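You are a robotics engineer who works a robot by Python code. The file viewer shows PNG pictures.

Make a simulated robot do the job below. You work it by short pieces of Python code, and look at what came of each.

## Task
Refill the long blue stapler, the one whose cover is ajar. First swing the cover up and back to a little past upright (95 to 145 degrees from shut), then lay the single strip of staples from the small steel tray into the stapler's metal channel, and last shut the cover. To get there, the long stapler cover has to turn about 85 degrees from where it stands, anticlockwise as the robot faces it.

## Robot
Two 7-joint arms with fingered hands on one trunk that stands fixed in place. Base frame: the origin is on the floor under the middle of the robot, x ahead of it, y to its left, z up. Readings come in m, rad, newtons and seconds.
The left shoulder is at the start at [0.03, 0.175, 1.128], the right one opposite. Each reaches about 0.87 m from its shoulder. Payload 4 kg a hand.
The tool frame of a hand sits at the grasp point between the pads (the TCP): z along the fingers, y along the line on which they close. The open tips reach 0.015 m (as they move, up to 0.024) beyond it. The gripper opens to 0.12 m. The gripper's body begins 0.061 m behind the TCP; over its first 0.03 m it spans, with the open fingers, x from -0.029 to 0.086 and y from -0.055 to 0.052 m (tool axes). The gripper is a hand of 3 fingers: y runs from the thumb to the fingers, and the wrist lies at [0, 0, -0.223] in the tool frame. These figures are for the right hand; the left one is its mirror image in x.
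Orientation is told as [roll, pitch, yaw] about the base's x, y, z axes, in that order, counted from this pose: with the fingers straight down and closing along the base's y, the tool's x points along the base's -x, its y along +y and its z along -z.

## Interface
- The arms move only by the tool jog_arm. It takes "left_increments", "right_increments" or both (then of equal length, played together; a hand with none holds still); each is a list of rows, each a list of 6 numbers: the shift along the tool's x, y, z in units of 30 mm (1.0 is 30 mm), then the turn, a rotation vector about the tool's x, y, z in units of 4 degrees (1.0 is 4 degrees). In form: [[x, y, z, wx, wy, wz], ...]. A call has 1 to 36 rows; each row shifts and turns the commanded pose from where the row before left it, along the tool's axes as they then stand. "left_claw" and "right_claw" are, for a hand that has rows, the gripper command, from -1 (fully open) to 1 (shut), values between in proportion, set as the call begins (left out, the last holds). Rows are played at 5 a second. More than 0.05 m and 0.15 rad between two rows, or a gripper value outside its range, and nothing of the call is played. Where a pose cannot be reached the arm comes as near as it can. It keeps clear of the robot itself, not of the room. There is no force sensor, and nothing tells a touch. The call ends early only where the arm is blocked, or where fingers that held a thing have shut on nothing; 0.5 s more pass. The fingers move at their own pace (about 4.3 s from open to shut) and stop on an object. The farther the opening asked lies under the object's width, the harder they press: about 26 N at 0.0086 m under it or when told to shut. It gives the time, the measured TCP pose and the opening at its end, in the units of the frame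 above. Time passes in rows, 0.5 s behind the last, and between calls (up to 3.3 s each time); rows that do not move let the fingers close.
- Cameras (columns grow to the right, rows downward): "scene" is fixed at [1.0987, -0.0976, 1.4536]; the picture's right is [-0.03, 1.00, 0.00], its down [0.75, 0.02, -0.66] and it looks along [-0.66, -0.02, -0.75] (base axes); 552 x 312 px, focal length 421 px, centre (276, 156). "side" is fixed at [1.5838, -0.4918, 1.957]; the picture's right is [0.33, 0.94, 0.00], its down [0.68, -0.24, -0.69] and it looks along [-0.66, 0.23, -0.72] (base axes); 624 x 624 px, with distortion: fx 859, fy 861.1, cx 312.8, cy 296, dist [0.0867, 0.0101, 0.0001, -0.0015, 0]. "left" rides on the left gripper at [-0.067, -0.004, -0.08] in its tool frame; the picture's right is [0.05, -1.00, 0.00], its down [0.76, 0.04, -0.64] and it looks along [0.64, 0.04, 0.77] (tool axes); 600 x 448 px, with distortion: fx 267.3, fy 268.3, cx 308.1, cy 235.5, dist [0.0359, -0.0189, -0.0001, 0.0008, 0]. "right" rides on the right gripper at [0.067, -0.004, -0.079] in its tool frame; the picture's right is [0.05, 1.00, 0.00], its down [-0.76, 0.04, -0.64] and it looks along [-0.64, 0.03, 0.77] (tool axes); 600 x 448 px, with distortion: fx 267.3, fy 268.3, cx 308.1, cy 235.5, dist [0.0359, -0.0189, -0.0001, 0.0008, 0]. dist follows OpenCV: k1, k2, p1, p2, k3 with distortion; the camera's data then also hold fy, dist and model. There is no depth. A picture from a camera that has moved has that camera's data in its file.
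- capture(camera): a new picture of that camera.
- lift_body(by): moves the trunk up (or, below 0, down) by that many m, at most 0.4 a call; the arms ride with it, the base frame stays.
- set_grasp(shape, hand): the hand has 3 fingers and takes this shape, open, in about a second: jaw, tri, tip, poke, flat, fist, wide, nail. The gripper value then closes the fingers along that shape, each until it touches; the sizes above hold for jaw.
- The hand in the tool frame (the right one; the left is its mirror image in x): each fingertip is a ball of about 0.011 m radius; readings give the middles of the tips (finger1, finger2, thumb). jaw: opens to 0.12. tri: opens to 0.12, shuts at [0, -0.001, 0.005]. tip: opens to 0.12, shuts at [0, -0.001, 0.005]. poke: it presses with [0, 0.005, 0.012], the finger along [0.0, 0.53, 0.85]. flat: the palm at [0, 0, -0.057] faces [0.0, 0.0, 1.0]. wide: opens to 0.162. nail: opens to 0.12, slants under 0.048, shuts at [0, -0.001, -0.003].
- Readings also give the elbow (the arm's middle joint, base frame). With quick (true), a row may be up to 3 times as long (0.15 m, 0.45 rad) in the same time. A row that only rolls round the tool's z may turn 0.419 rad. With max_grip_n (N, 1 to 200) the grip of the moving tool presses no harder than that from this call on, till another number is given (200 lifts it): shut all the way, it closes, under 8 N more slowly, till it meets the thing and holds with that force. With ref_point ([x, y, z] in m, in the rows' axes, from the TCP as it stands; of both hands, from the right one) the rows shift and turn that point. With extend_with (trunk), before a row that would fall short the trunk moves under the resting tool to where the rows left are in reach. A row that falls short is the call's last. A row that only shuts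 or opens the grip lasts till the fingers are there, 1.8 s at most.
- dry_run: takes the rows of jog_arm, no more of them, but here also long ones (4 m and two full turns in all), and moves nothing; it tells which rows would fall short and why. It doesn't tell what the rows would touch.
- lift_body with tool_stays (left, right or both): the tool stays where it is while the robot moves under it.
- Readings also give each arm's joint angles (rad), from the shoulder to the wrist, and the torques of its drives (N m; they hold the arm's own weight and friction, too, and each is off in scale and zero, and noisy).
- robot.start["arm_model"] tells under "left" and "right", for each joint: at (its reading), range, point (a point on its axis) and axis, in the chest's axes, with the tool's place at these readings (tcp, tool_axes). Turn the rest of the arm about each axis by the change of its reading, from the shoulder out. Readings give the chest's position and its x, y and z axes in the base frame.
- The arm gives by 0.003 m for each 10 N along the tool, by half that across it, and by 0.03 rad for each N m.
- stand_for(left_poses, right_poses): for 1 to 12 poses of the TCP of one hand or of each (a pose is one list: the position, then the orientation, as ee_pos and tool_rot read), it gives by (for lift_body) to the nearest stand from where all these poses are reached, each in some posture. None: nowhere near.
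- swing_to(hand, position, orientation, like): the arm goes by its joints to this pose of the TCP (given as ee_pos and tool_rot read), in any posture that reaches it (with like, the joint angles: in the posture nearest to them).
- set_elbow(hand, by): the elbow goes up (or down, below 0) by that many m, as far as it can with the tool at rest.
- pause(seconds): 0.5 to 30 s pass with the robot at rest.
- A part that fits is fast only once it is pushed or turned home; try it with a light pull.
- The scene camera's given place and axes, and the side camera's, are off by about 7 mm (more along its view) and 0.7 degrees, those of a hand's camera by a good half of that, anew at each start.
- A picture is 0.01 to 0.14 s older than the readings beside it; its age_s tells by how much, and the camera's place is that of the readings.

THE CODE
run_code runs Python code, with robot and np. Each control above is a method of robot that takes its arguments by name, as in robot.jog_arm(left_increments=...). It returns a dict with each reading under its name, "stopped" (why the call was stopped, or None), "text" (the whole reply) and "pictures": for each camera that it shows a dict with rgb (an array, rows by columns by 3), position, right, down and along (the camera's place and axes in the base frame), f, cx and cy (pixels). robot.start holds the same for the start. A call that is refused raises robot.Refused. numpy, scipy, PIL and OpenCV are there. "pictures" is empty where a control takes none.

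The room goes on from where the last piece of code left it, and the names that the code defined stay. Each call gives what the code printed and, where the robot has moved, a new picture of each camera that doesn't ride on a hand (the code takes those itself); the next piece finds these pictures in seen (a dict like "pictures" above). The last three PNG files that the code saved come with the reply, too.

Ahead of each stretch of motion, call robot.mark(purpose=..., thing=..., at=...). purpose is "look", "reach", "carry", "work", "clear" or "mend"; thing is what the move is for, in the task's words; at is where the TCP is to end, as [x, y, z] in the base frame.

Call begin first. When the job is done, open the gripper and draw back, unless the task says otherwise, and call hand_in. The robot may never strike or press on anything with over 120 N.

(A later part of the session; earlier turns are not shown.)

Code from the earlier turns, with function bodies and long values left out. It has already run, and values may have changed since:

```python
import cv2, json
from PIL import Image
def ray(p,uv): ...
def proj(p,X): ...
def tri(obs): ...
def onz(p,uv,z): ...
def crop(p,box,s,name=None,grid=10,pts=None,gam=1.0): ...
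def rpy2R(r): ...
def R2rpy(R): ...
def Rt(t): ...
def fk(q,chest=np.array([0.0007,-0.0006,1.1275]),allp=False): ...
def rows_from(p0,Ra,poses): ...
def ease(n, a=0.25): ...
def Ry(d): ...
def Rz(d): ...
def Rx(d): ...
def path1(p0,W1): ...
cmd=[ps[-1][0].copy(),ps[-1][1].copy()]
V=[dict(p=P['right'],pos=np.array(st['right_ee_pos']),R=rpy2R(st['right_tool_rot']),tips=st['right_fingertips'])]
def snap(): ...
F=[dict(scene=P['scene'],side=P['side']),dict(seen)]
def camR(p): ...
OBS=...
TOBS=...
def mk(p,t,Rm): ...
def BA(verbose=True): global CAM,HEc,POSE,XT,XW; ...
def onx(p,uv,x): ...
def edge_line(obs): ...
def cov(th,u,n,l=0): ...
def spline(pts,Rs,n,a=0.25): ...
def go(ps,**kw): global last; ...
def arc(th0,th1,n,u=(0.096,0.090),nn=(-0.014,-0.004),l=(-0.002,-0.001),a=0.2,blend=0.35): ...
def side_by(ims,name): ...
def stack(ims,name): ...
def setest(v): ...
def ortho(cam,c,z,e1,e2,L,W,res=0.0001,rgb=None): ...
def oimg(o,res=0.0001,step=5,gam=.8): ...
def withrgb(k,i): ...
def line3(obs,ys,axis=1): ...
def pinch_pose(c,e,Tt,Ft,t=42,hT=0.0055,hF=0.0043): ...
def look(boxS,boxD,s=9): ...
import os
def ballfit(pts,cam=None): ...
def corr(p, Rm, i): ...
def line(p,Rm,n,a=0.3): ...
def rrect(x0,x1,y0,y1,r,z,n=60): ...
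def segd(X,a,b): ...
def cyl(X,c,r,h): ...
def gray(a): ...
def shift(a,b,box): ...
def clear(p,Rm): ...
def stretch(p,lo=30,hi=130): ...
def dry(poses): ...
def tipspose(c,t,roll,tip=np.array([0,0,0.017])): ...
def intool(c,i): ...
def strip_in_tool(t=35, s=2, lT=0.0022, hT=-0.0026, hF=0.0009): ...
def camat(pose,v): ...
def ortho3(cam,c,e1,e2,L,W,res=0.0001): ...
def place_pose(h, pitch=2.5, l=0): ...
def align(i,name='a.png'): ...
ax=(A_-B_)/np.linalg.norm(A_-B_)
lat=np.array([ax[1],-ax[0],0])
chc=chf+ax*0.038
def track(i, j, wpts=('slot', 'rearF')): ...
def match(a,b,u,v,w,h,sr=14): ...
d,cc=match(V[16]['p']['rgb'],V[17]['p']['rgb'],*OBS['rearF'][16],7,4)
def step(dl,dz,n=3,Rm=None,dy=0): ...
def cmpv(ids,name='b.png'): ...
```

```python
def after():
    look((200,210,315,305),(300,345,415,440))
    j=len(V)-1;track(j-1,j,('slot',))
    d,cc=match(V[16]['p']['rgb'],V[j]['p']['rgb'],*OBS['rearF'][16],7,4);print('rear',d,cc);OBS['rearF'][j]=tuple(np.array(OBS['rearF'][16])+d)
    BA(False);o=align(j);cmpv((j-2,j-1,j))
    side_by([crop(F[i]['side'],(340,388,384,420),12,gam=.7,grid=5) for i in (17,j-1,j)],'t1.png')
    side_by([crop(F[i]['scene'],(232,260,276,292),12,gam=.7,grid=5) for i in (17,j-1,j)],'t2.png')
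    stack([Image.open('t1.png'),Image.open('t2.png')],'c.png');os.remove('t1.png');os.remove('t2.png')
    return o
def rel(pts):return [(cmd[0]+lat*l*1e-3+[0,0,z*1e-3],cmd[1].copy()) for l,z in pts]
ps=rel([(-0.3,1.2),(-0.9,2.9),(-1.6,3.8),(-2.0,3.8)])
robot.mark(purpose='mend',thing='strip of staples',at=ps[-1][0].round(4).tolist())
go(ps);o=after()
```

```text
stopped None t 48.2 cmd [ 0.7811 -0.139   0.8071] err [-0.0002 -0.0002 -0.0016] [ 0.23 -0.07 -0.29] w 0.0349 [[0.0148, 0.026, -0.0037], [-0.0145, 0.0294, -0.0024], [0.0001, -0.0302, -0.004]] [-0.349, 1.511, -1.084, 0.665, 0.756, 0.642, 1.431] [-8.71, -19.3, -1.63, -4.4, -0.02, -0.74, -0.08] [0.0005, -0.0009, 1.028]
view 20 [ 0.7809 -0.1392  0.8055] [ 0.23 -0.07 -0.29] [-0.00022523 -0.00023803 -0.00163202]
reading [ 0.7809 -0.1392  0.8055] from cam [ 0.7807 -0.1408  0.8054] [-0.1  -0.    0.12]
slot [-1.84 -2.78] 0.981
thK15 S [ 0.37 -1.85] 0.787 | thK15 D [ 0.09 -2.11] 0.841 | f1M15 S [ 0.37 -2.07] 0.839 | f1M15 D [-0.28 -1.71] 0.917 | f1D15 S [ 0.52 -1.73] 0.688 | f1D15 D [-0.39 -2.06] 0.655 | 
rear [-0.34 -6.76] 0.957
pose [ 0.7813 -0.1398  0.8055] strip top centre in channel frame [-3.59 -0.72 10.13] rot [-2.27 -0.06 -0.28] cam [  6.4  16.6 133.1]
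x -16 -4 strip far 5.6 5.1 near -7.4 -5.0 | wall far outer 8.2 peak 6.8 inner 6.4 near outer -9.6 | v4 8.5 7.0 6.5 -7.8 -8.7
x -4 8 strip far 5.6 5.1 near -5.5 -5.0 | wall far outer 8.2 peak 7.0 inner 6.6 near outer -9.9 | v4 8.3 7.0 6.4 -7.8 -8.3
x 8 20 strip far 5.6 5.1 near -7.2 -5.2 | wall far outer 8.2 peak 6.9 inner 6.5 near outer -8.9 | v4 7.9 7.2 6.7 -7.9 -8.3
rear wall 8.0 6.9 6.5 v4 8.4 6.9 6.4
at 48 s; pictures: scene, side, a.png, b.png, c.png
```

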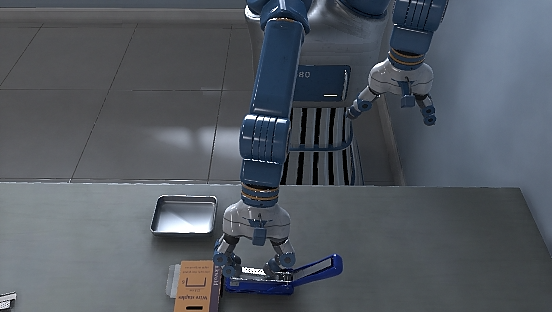

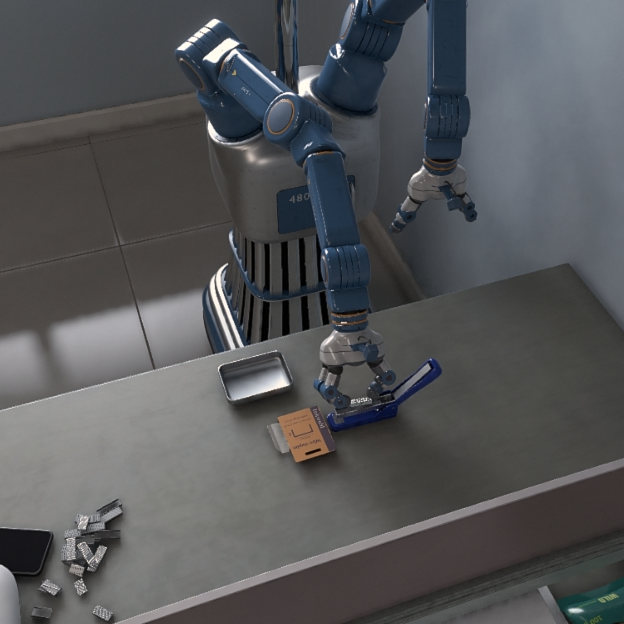

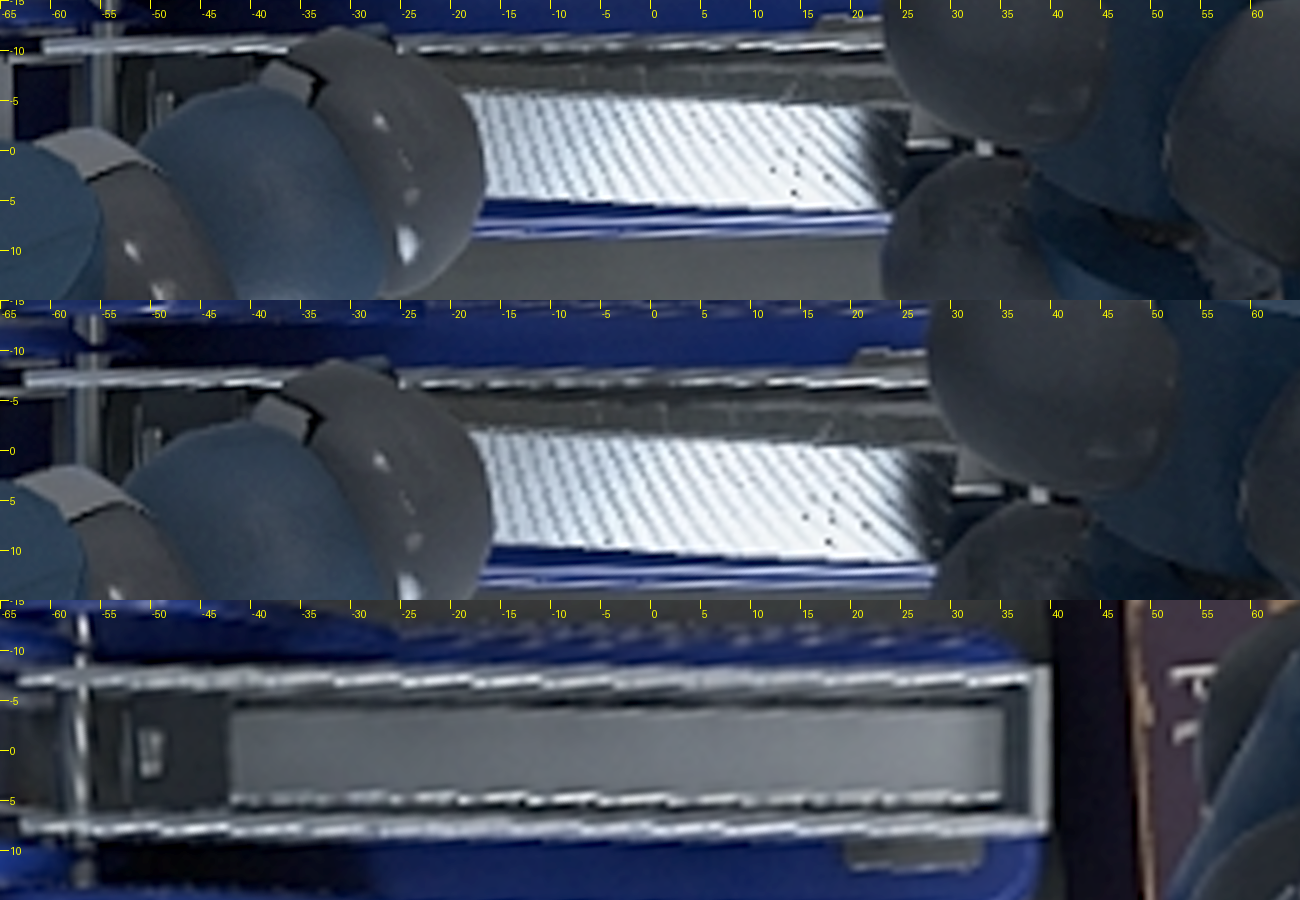

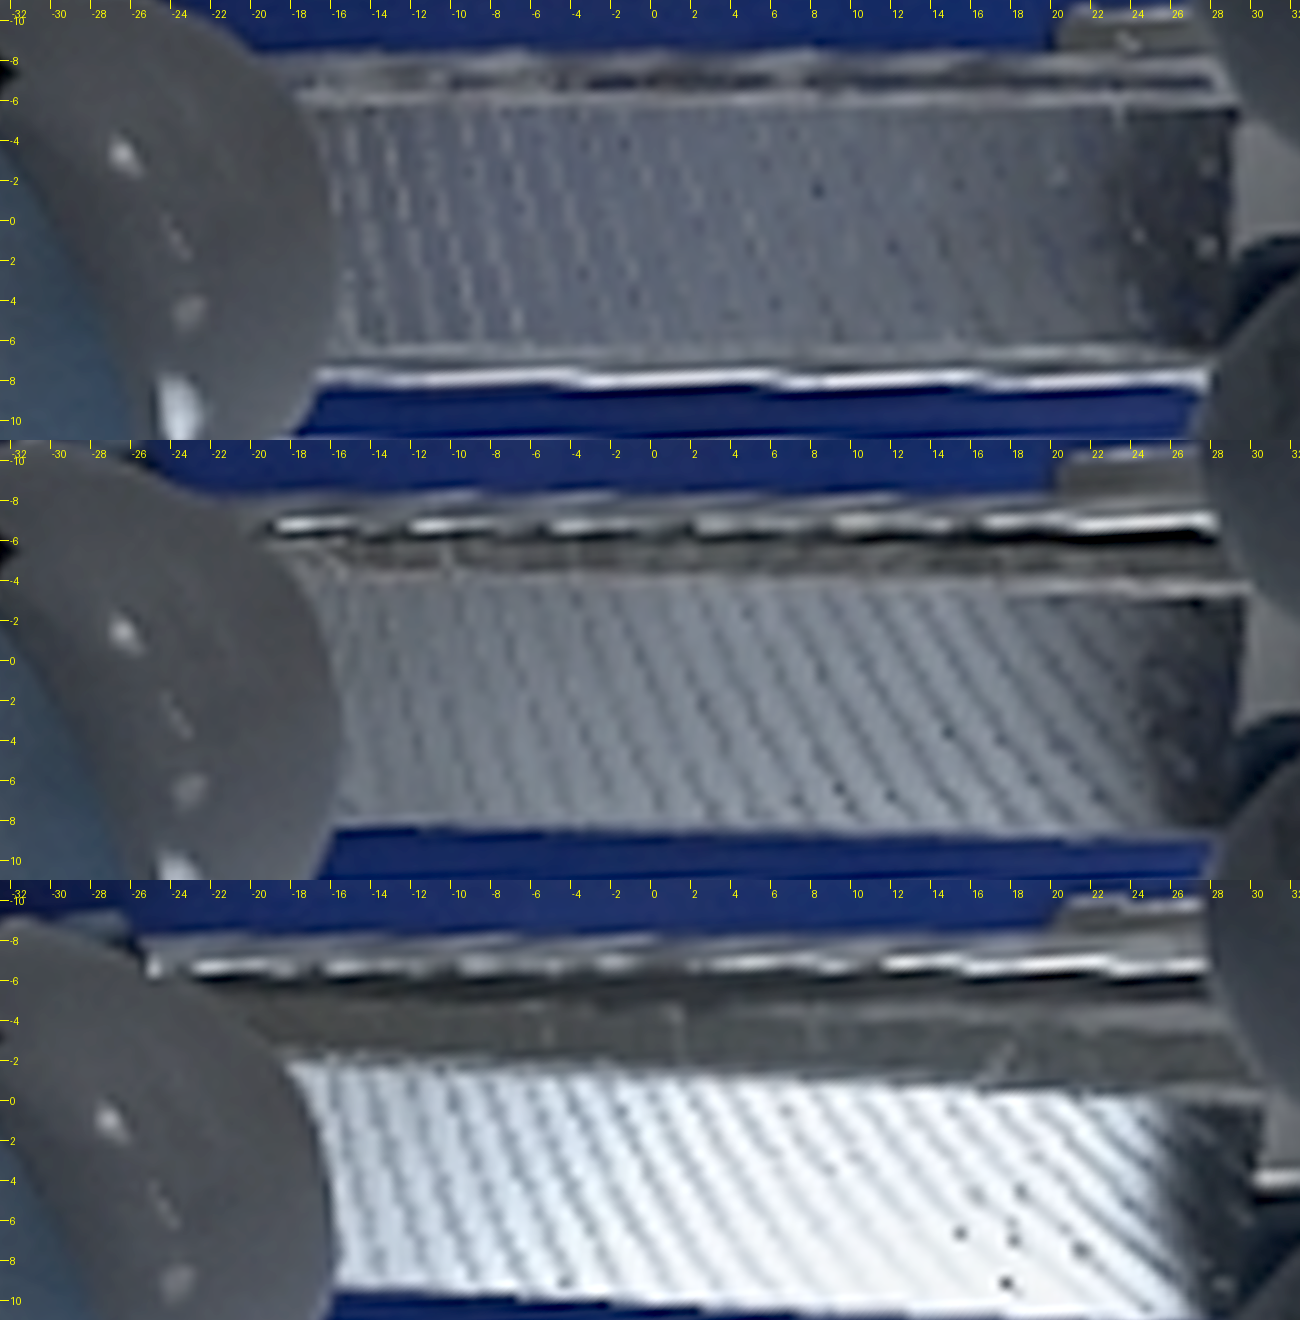

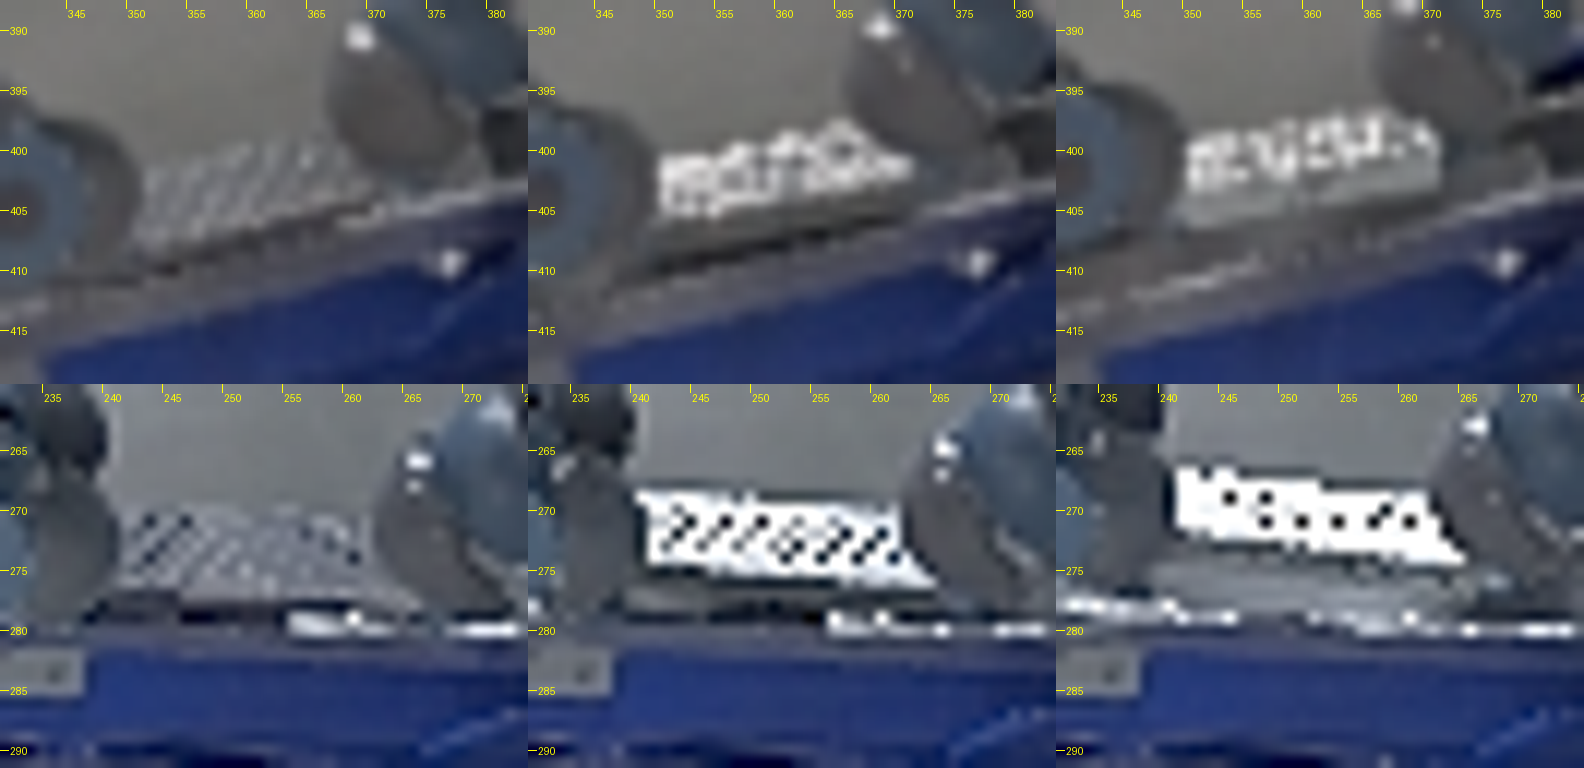

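```python
ps=rel([(0.3,1.5),(0.3,3.4),(0.0,4.0),(-1.2,4.0),(-2.0,3.4),(-2.0,2.0),(-2.0,0.8)])
robot.mark(purpose='mend',thing='strip of staples',at=ps[-1][0].round(4).tolist())
go(ps);o=after()
```

```text
stopped None t 50.6 cmd [ 0.7791 -0.1389  0.8079] err [ 0.0009  0.0003 -0.0003] [ 0.29 -0.29 -0.19] w 0.0349 [[0.0148, 0.026, -0.0037], [-0.0145, 0.0294, -0.0024], [0.0001, -0.0302, -0.004]] [-0.363, 1.497, -1.073, 0.702, 0.757, 0.628, 1.415] [-7.93, -19.01, -2.02, -5.28, -0.17, -0.6, 0.13] [0.0004, -0.0009, 1.028]
view 21 [ 0.78   -0.1386  0.8076] [ 0.29 -0.29 -0.19] [ 0.00087306  0.00027916 -0.00033202]
reading [ 0.78   -0.1386  0.8076] from cam [ 0.7794 -0.14    0.807 ] [-0.07  0.11 -0.07]
slot [-1.44 -3.52] 0.98
thK15 S [ 0.07 -1.96] 0.86 | thK15 D [-0.59 -1.88] 0.827 | f1M15 S [ 0.14 -1.86] 0.808 | f1M15 D [-0.12 -2.29] 0.954 | f1D15 S [ 0.32 -1.89] 0.823 | f1D15 D [-0.9  -1.83] 0.634 | 
rear [  1.55 -11.99] 0.878
pose [ 0.779  -0.1394  0.8074] strip top centre in channel frame [-5.86 -0.46 12.02] rot [-2.21 -0.23 -0.24] cam [  3.8  16.8 135. ]
x -16 -4 strip far 5.6 5.1 near -6.6 -5.0 | wall far outer 8.4 peak 7.1 inner 6.7 near outer -9.0 | v4 7.6 7.1 6.6 -7.7 -8.6
x -4 8 strip far 5.6 5.1 near -5.5 -5.0 | wall far outer 7.6 peak 7.1 inner 6.7 near outer -9.9 | v4 8.4 7.1 6.5 -7.7 -8.2
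x 8 20 strip far 5.6 5.1 near -5.9 -5.1 | wall far outer 8.5 peak 7.0 inner 6.7 near outer -6.6 | v4 7.9 7.3 6.8 -7.8 -8.2
rear wall 8.3 7.0 6.6 v4 8.5 7.0 6.5
at 51 s; pictures: scene, side, a.png, b.png, c.png
```

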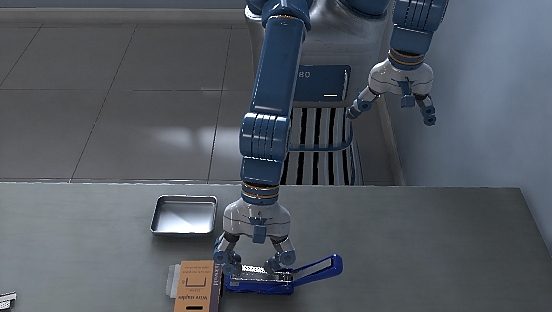

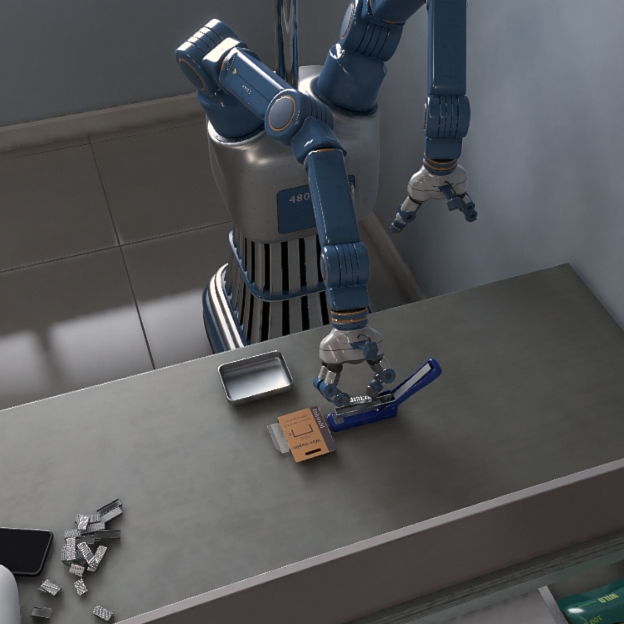

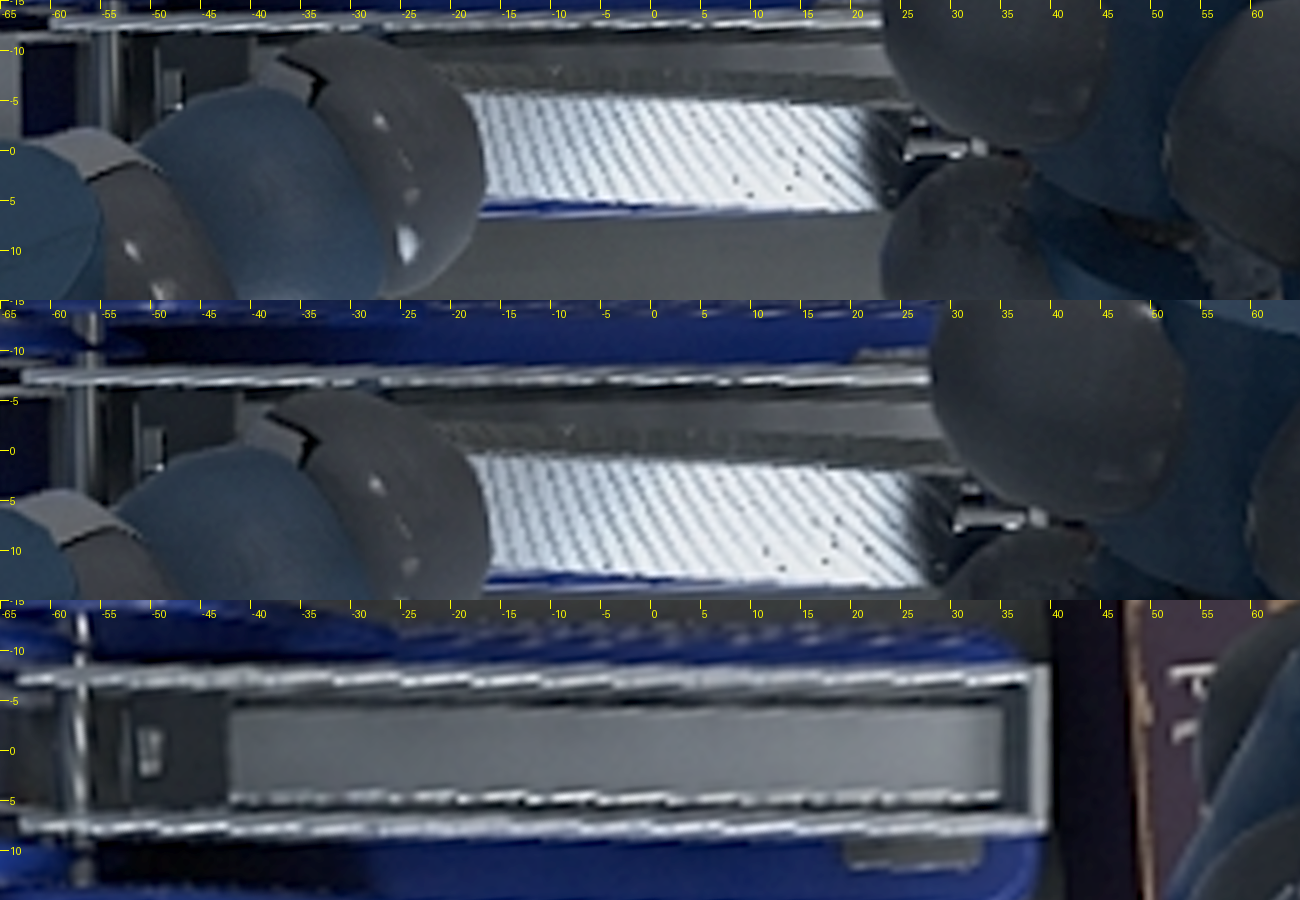

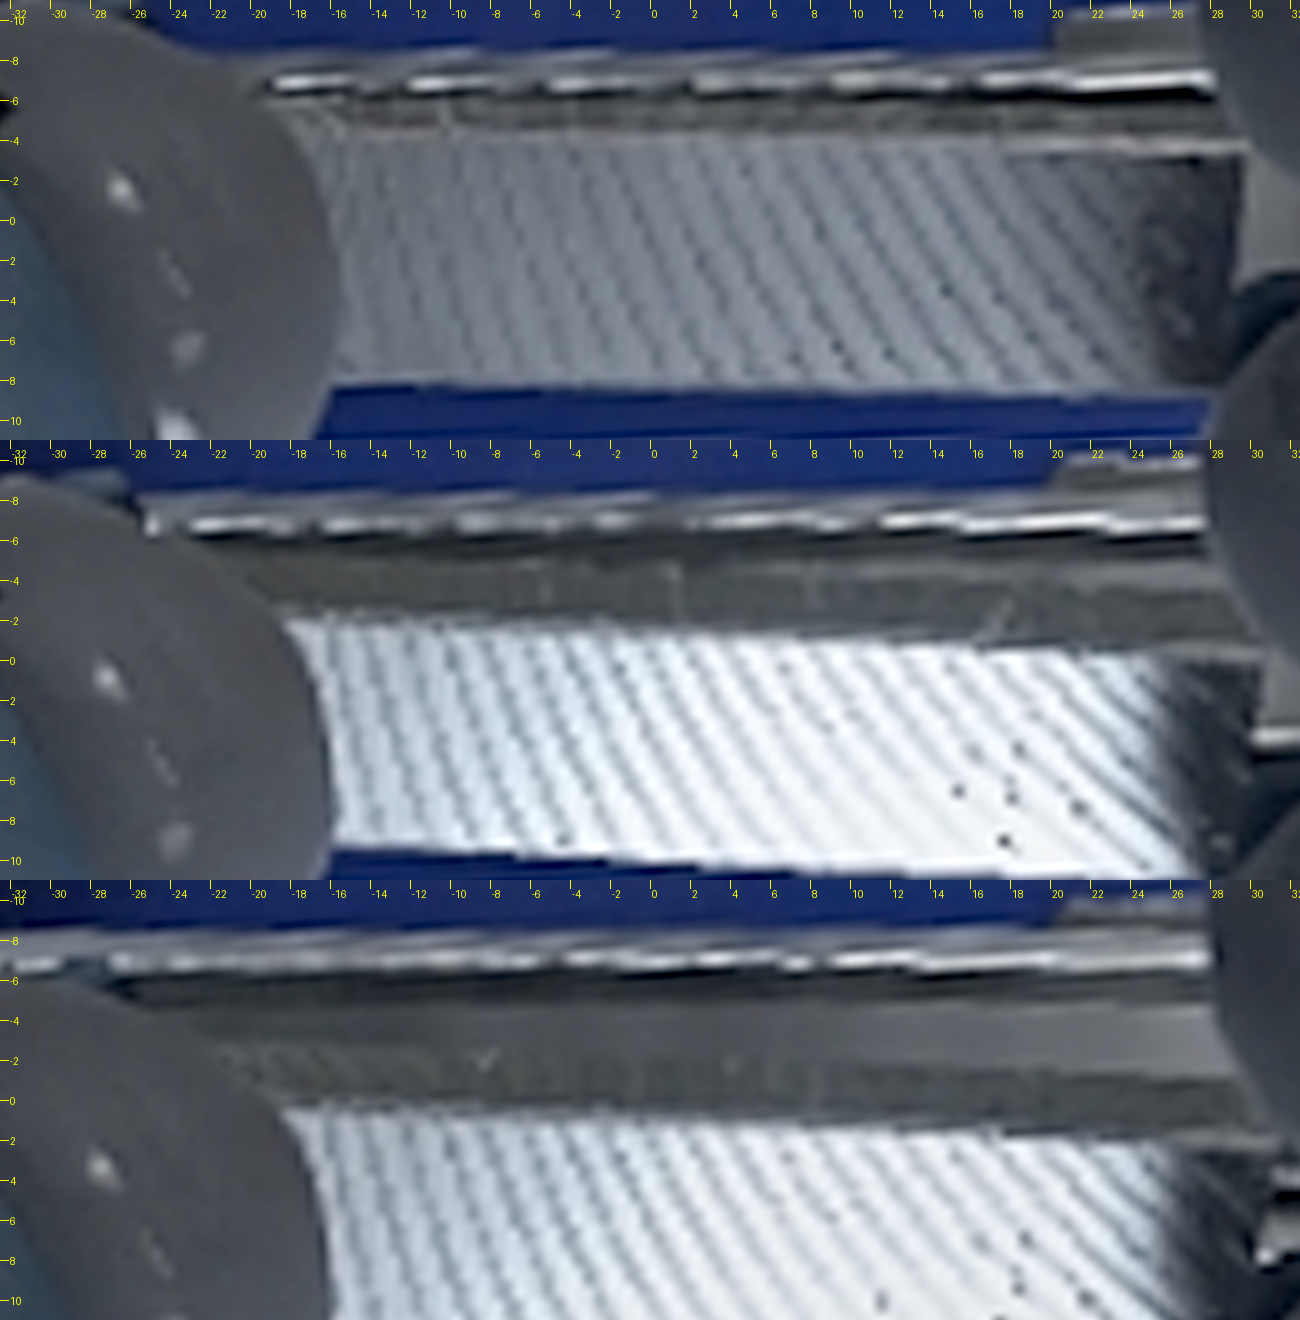

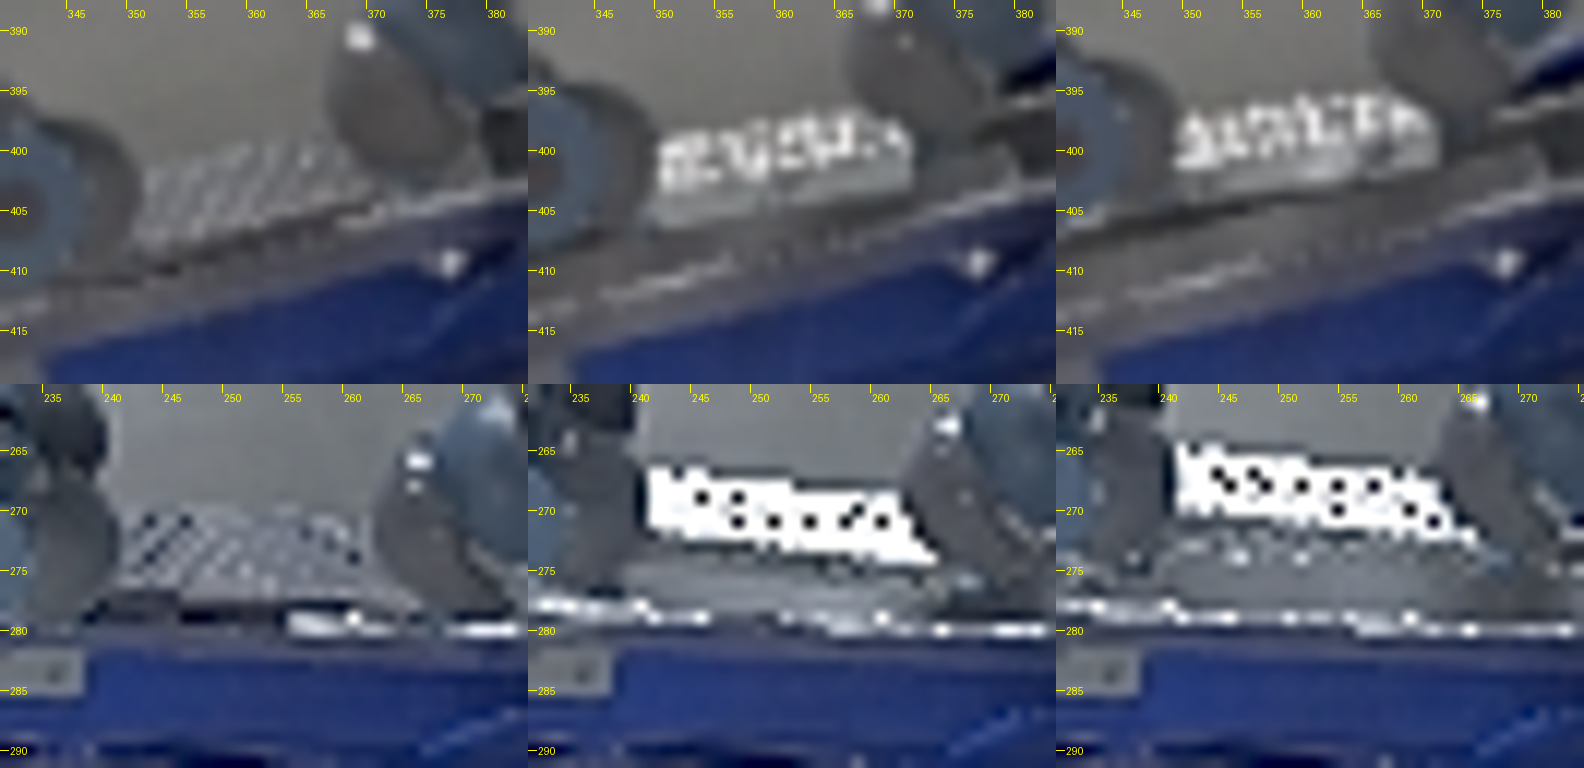

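```python
ps=rel([(0.2,-0.6),(0.8,-1.3),(1.6,-2.0),(2.3,-2.7)])
robot.mark(purpose='mend',thing='strip of staples',at=ps[-1][0].round(4).tolist())
go(ps);o=after()
```

```text
stopped None t 51.7 cmd [ 0.7814 -0.139   0.8052] err [ 0.0004 -0.001   0.0016] [ 0.27 -0.01 -0.25] w 0.0349 [[0.0148, 0.026, -0.0037], [-0.0145, 0.0294, -0.0024], [0.0001, -0.0302, -0.004]] [-0.349, 1.51, -1.08, 0.668, 0.754, 0.641, 1.431] [-7.93, -18.96, -2.34, -5.44, -0.11, -0.65, 0.09] [0.0006, -0.001, 1.028]
view 22 [ 0.7818 -0.14    0.8068] [ 0.27 -0.01 -0.25] [ 0.00037503 -0.00102561  0.00156798]
reading [ 0.7818 -0.14    0.8068] from cam [ 0.7807 -0.1408  0.8062] [-0.03 -0.14  0.17]
slot [0.37 2.34] 0.979
thK15 S [-0.18  1.31] 0.787 | thK15 D [-0.04  1.39] 0.918 | f1M15 S [-0.02  0.92] 0.614 | f1M15 D [-0.11  1.91] 0.938 | f1D15 S [0.33 2.19] 0.624 | f1D15 D [0.03 0.62] 0.698 | 
rear [-0.59 -8.48] 0.931
pose [ 0.7809 -0.14    0.8065] strip top centre in channel frame [-4.05 -0.93 11.1 ] rot [-2.25  0.02 -0.26] cam [  6.1  16.4 133.9]
x -16 -4 strip far 5.6 5.1 near -6.9 -6.6 | wall far outer 8.6 peak 7.1 inner 6.8 near outer -9.9 | v4 7.6 7.2 6.7 -7.6 -8.5
x -4 8 strip far 5.6 5.1 near -5.5 -5.0 | wall far outer 8.6 peak 7.1 inner 6.7 near outer -8.0 | v4 8.5 7.2 6.6 -7.6 -8.1
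x 8 20 strip far 5.6 5.1 near -6.5 -5.0 | wall far outer 7.6 peak 7.2 inner 6.9 near outer -9.0 | v4 8.0 7.4 6.9 -7.7 -8.1
rear wall 8.4 7.1 6.6 v4 8.6 7.1 6.6
at 52 s; pictures: scene, side, a.png, b.png, c.png
```

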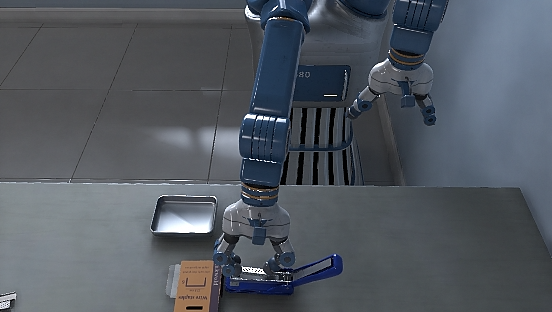

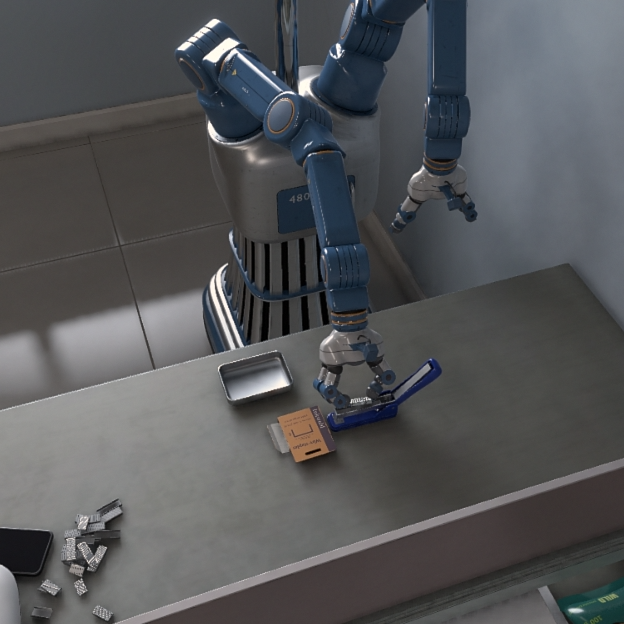

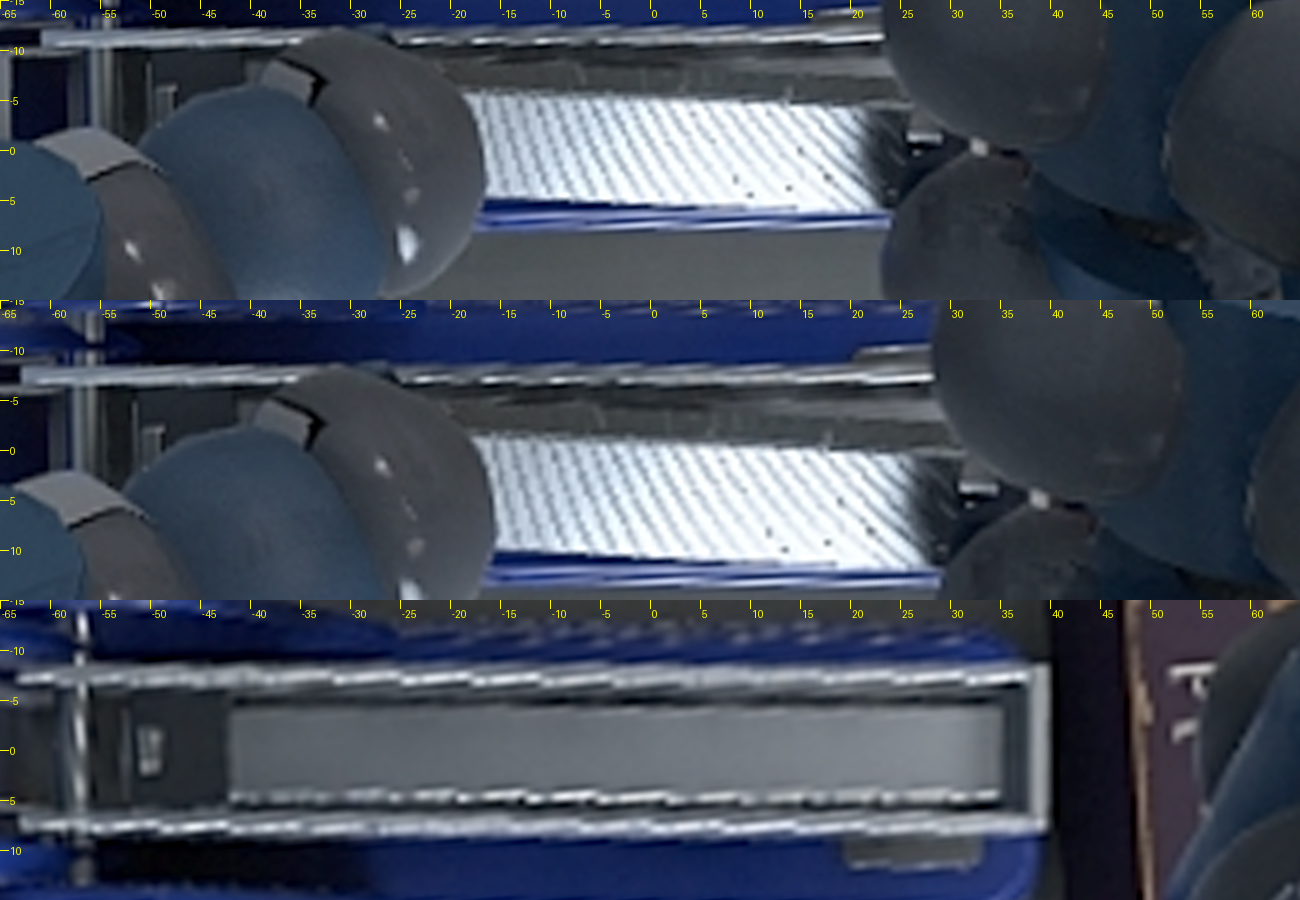

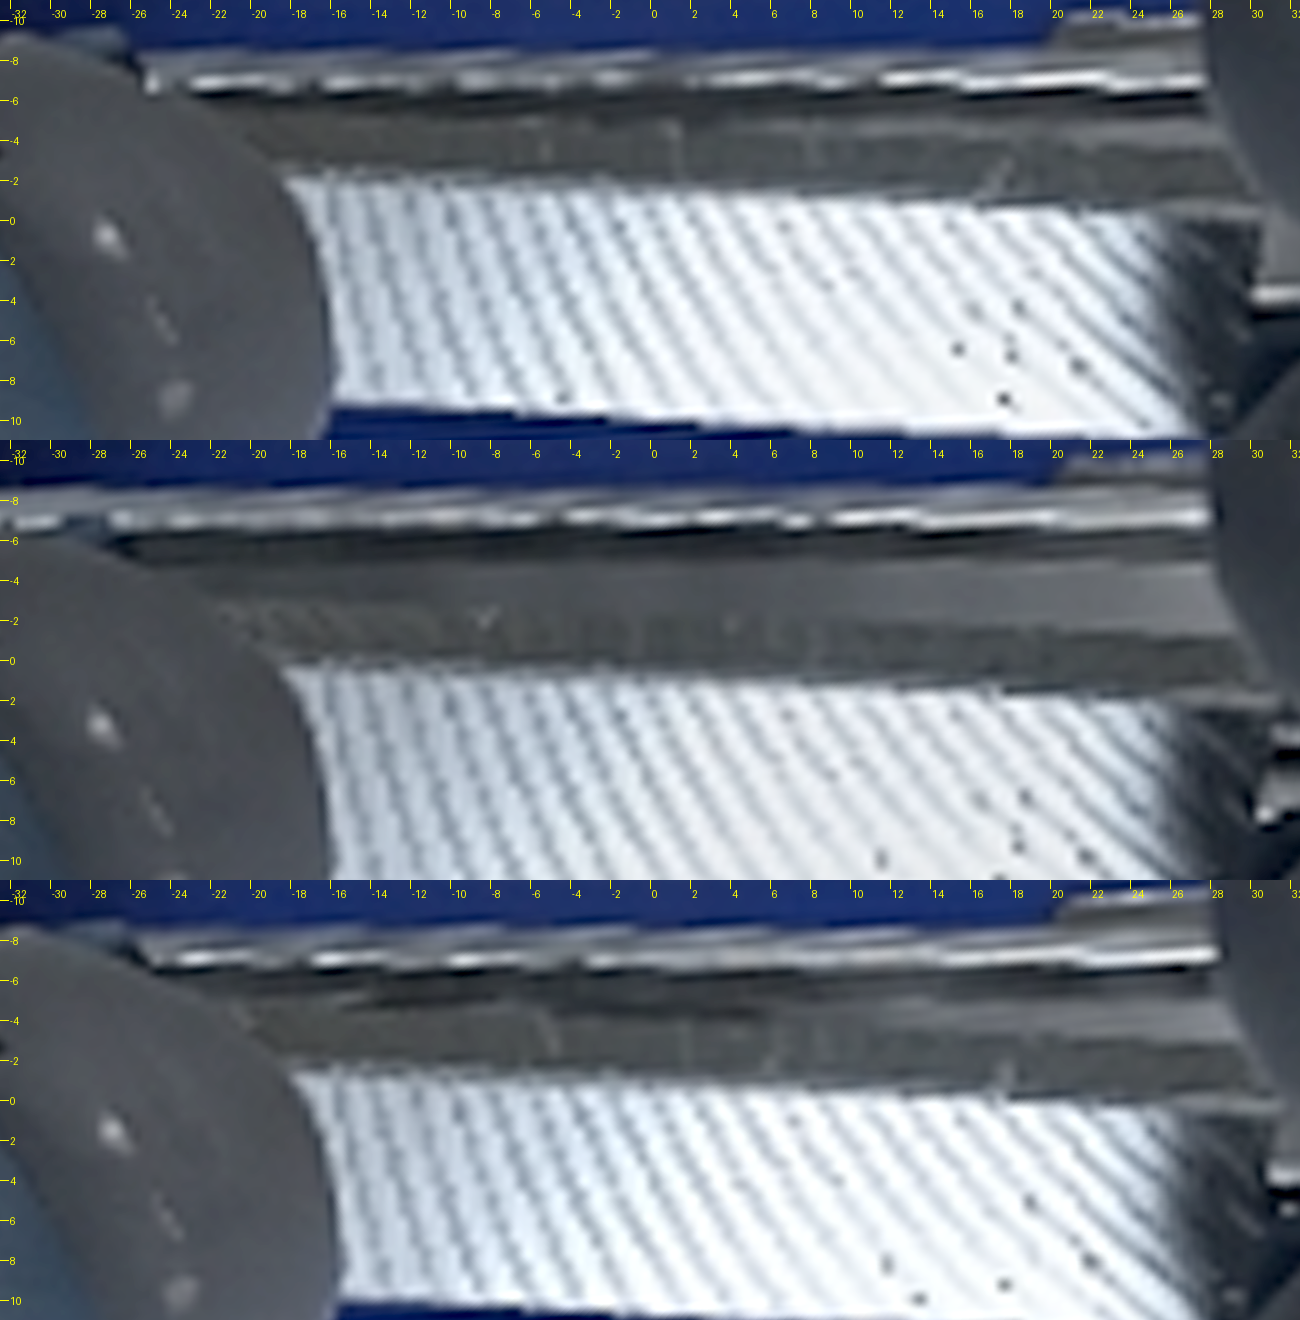

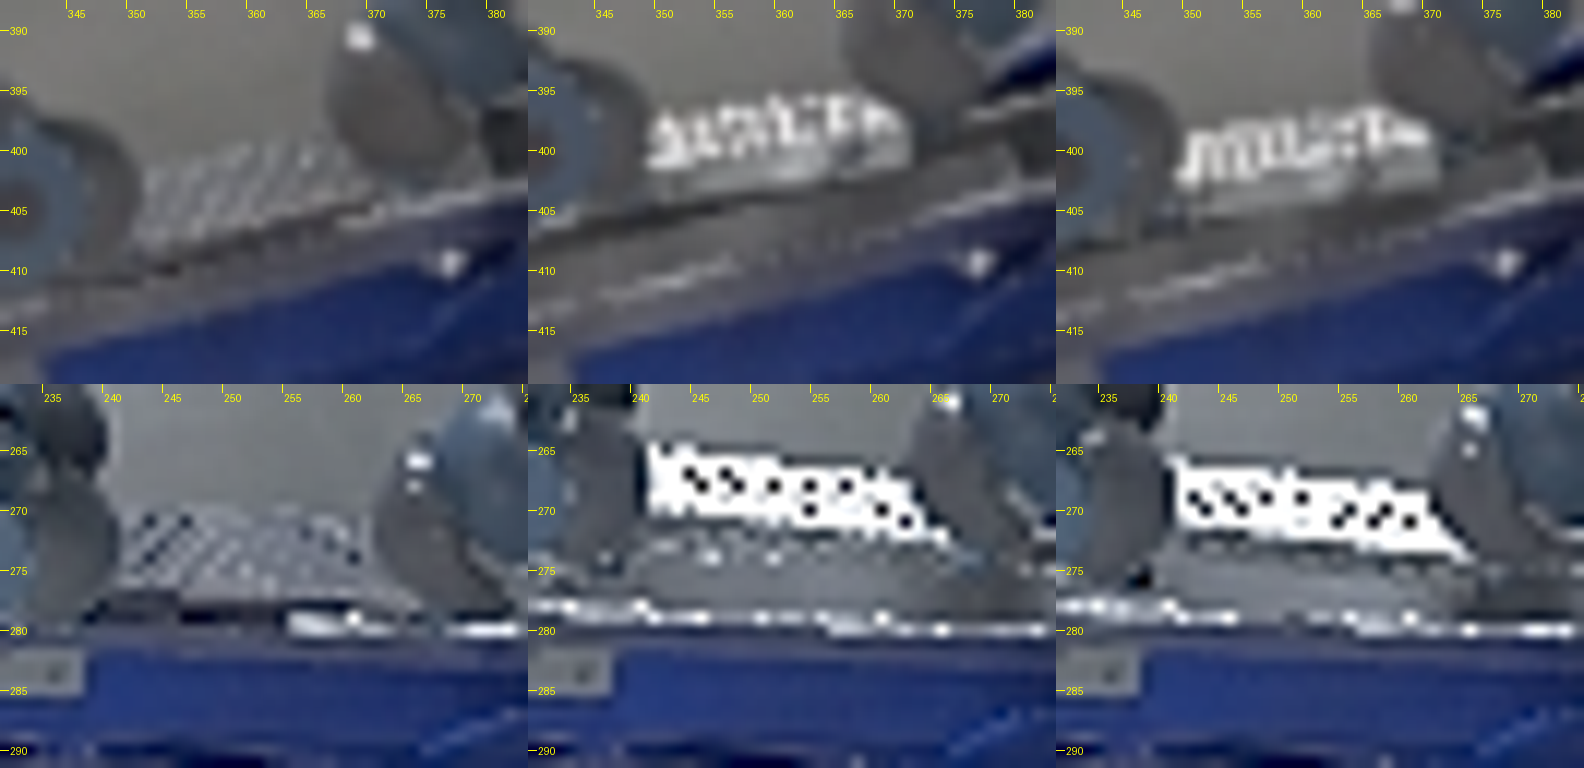

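```python
ps=rel([(0,2.5),(0,5.0),(-0.8,5.5),(-1.6,5.5)])
robot.mark(purpose='mend',thing='strip of staples',at=(ps[-1][0]-[0,0,0.007]).round(4).tolist())
go(ps);o=after()
```

```text
stopped None t 52.6 cmd [ 0.7798 -0.1389  0.8107] err [ 0.0001 -0.0015  0.0014] [ 0.43 -0.23 -0.1 ] w 0.0349 [[0.0148, 0.026, -0.0037], [-0.0145, 0.0294, -0.0024], [0.0001, -0.0302, -0.004]] [-0.361, 1.492, -1.073, 0.696, 0.754, 0.634, 1.417] [-8.04, -19.3, -1.94, -4.97, -0.08, -0.63, 0.03] [0.0005, -0.0008, 1.028]
view 23 [ 0.7799 -0.1404  0.8121] [ 0.43 -0.23 -0.1 ] [ 7.36566465e-05 -1.49186020e-03  1.36797799e-03]
reading [ 0.7799 -0.1404  0.8121] from cam [ 0.7786 -0.1414  0.8116] [-0.15  0.05 -0.1 ]
slot [-5.57  0.84] 0.982
thK15 S [-0.21 -1.7 ] 0.842 | thK15 D [ 0.03 -2.18] 0.947 | f1M15 S [-1.01 -1.32] 0.677 | f1M15 D [-0.21 -2.36] 0.951 | f1D15 S [-2.68 -2.26] 0.173 | f1D15 D [-0.58 -1.8 ] 0.734 | 
rear [ 2.76 -9.45] 0.885
pose [ 0.7801 -0.1406  0.8116] strip top centre in channel frame [-4.71 -1.49 16.16] rot [-1.99 -0.11 -0.19] cam [  5.2  15.2 139.1]
x -16 -4 strip far 5.6 5.1 near -5.8 -5.4 | wall far outer 7.6 peak 7.1 inner 6.8 near outer -8.2 | v4 7.6 7.2 6.7 -7.6 -8.5
x -4 8 strip far 5.6 5.1 near -5.5 -5.0 | wall far outer 7.6 peak 7.1 inner 6.7 near outer -9.2 | v4 8.5 7.2 6.6 -7.6 -8.1
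x 8 20 strip far 5.6 5.1 near -5.6 -5.1 | wall far outer 8.6 peak 7.2 inner 6.8 near outer -8.2 | v4 8.1 7.4 6.9 -7.7 -8.1
rear wall 8.4 7.0 6.6 v4 8.6 7.1 6.6
at 53 s; pictures: scene, side, a.png, b.png, c.png
```

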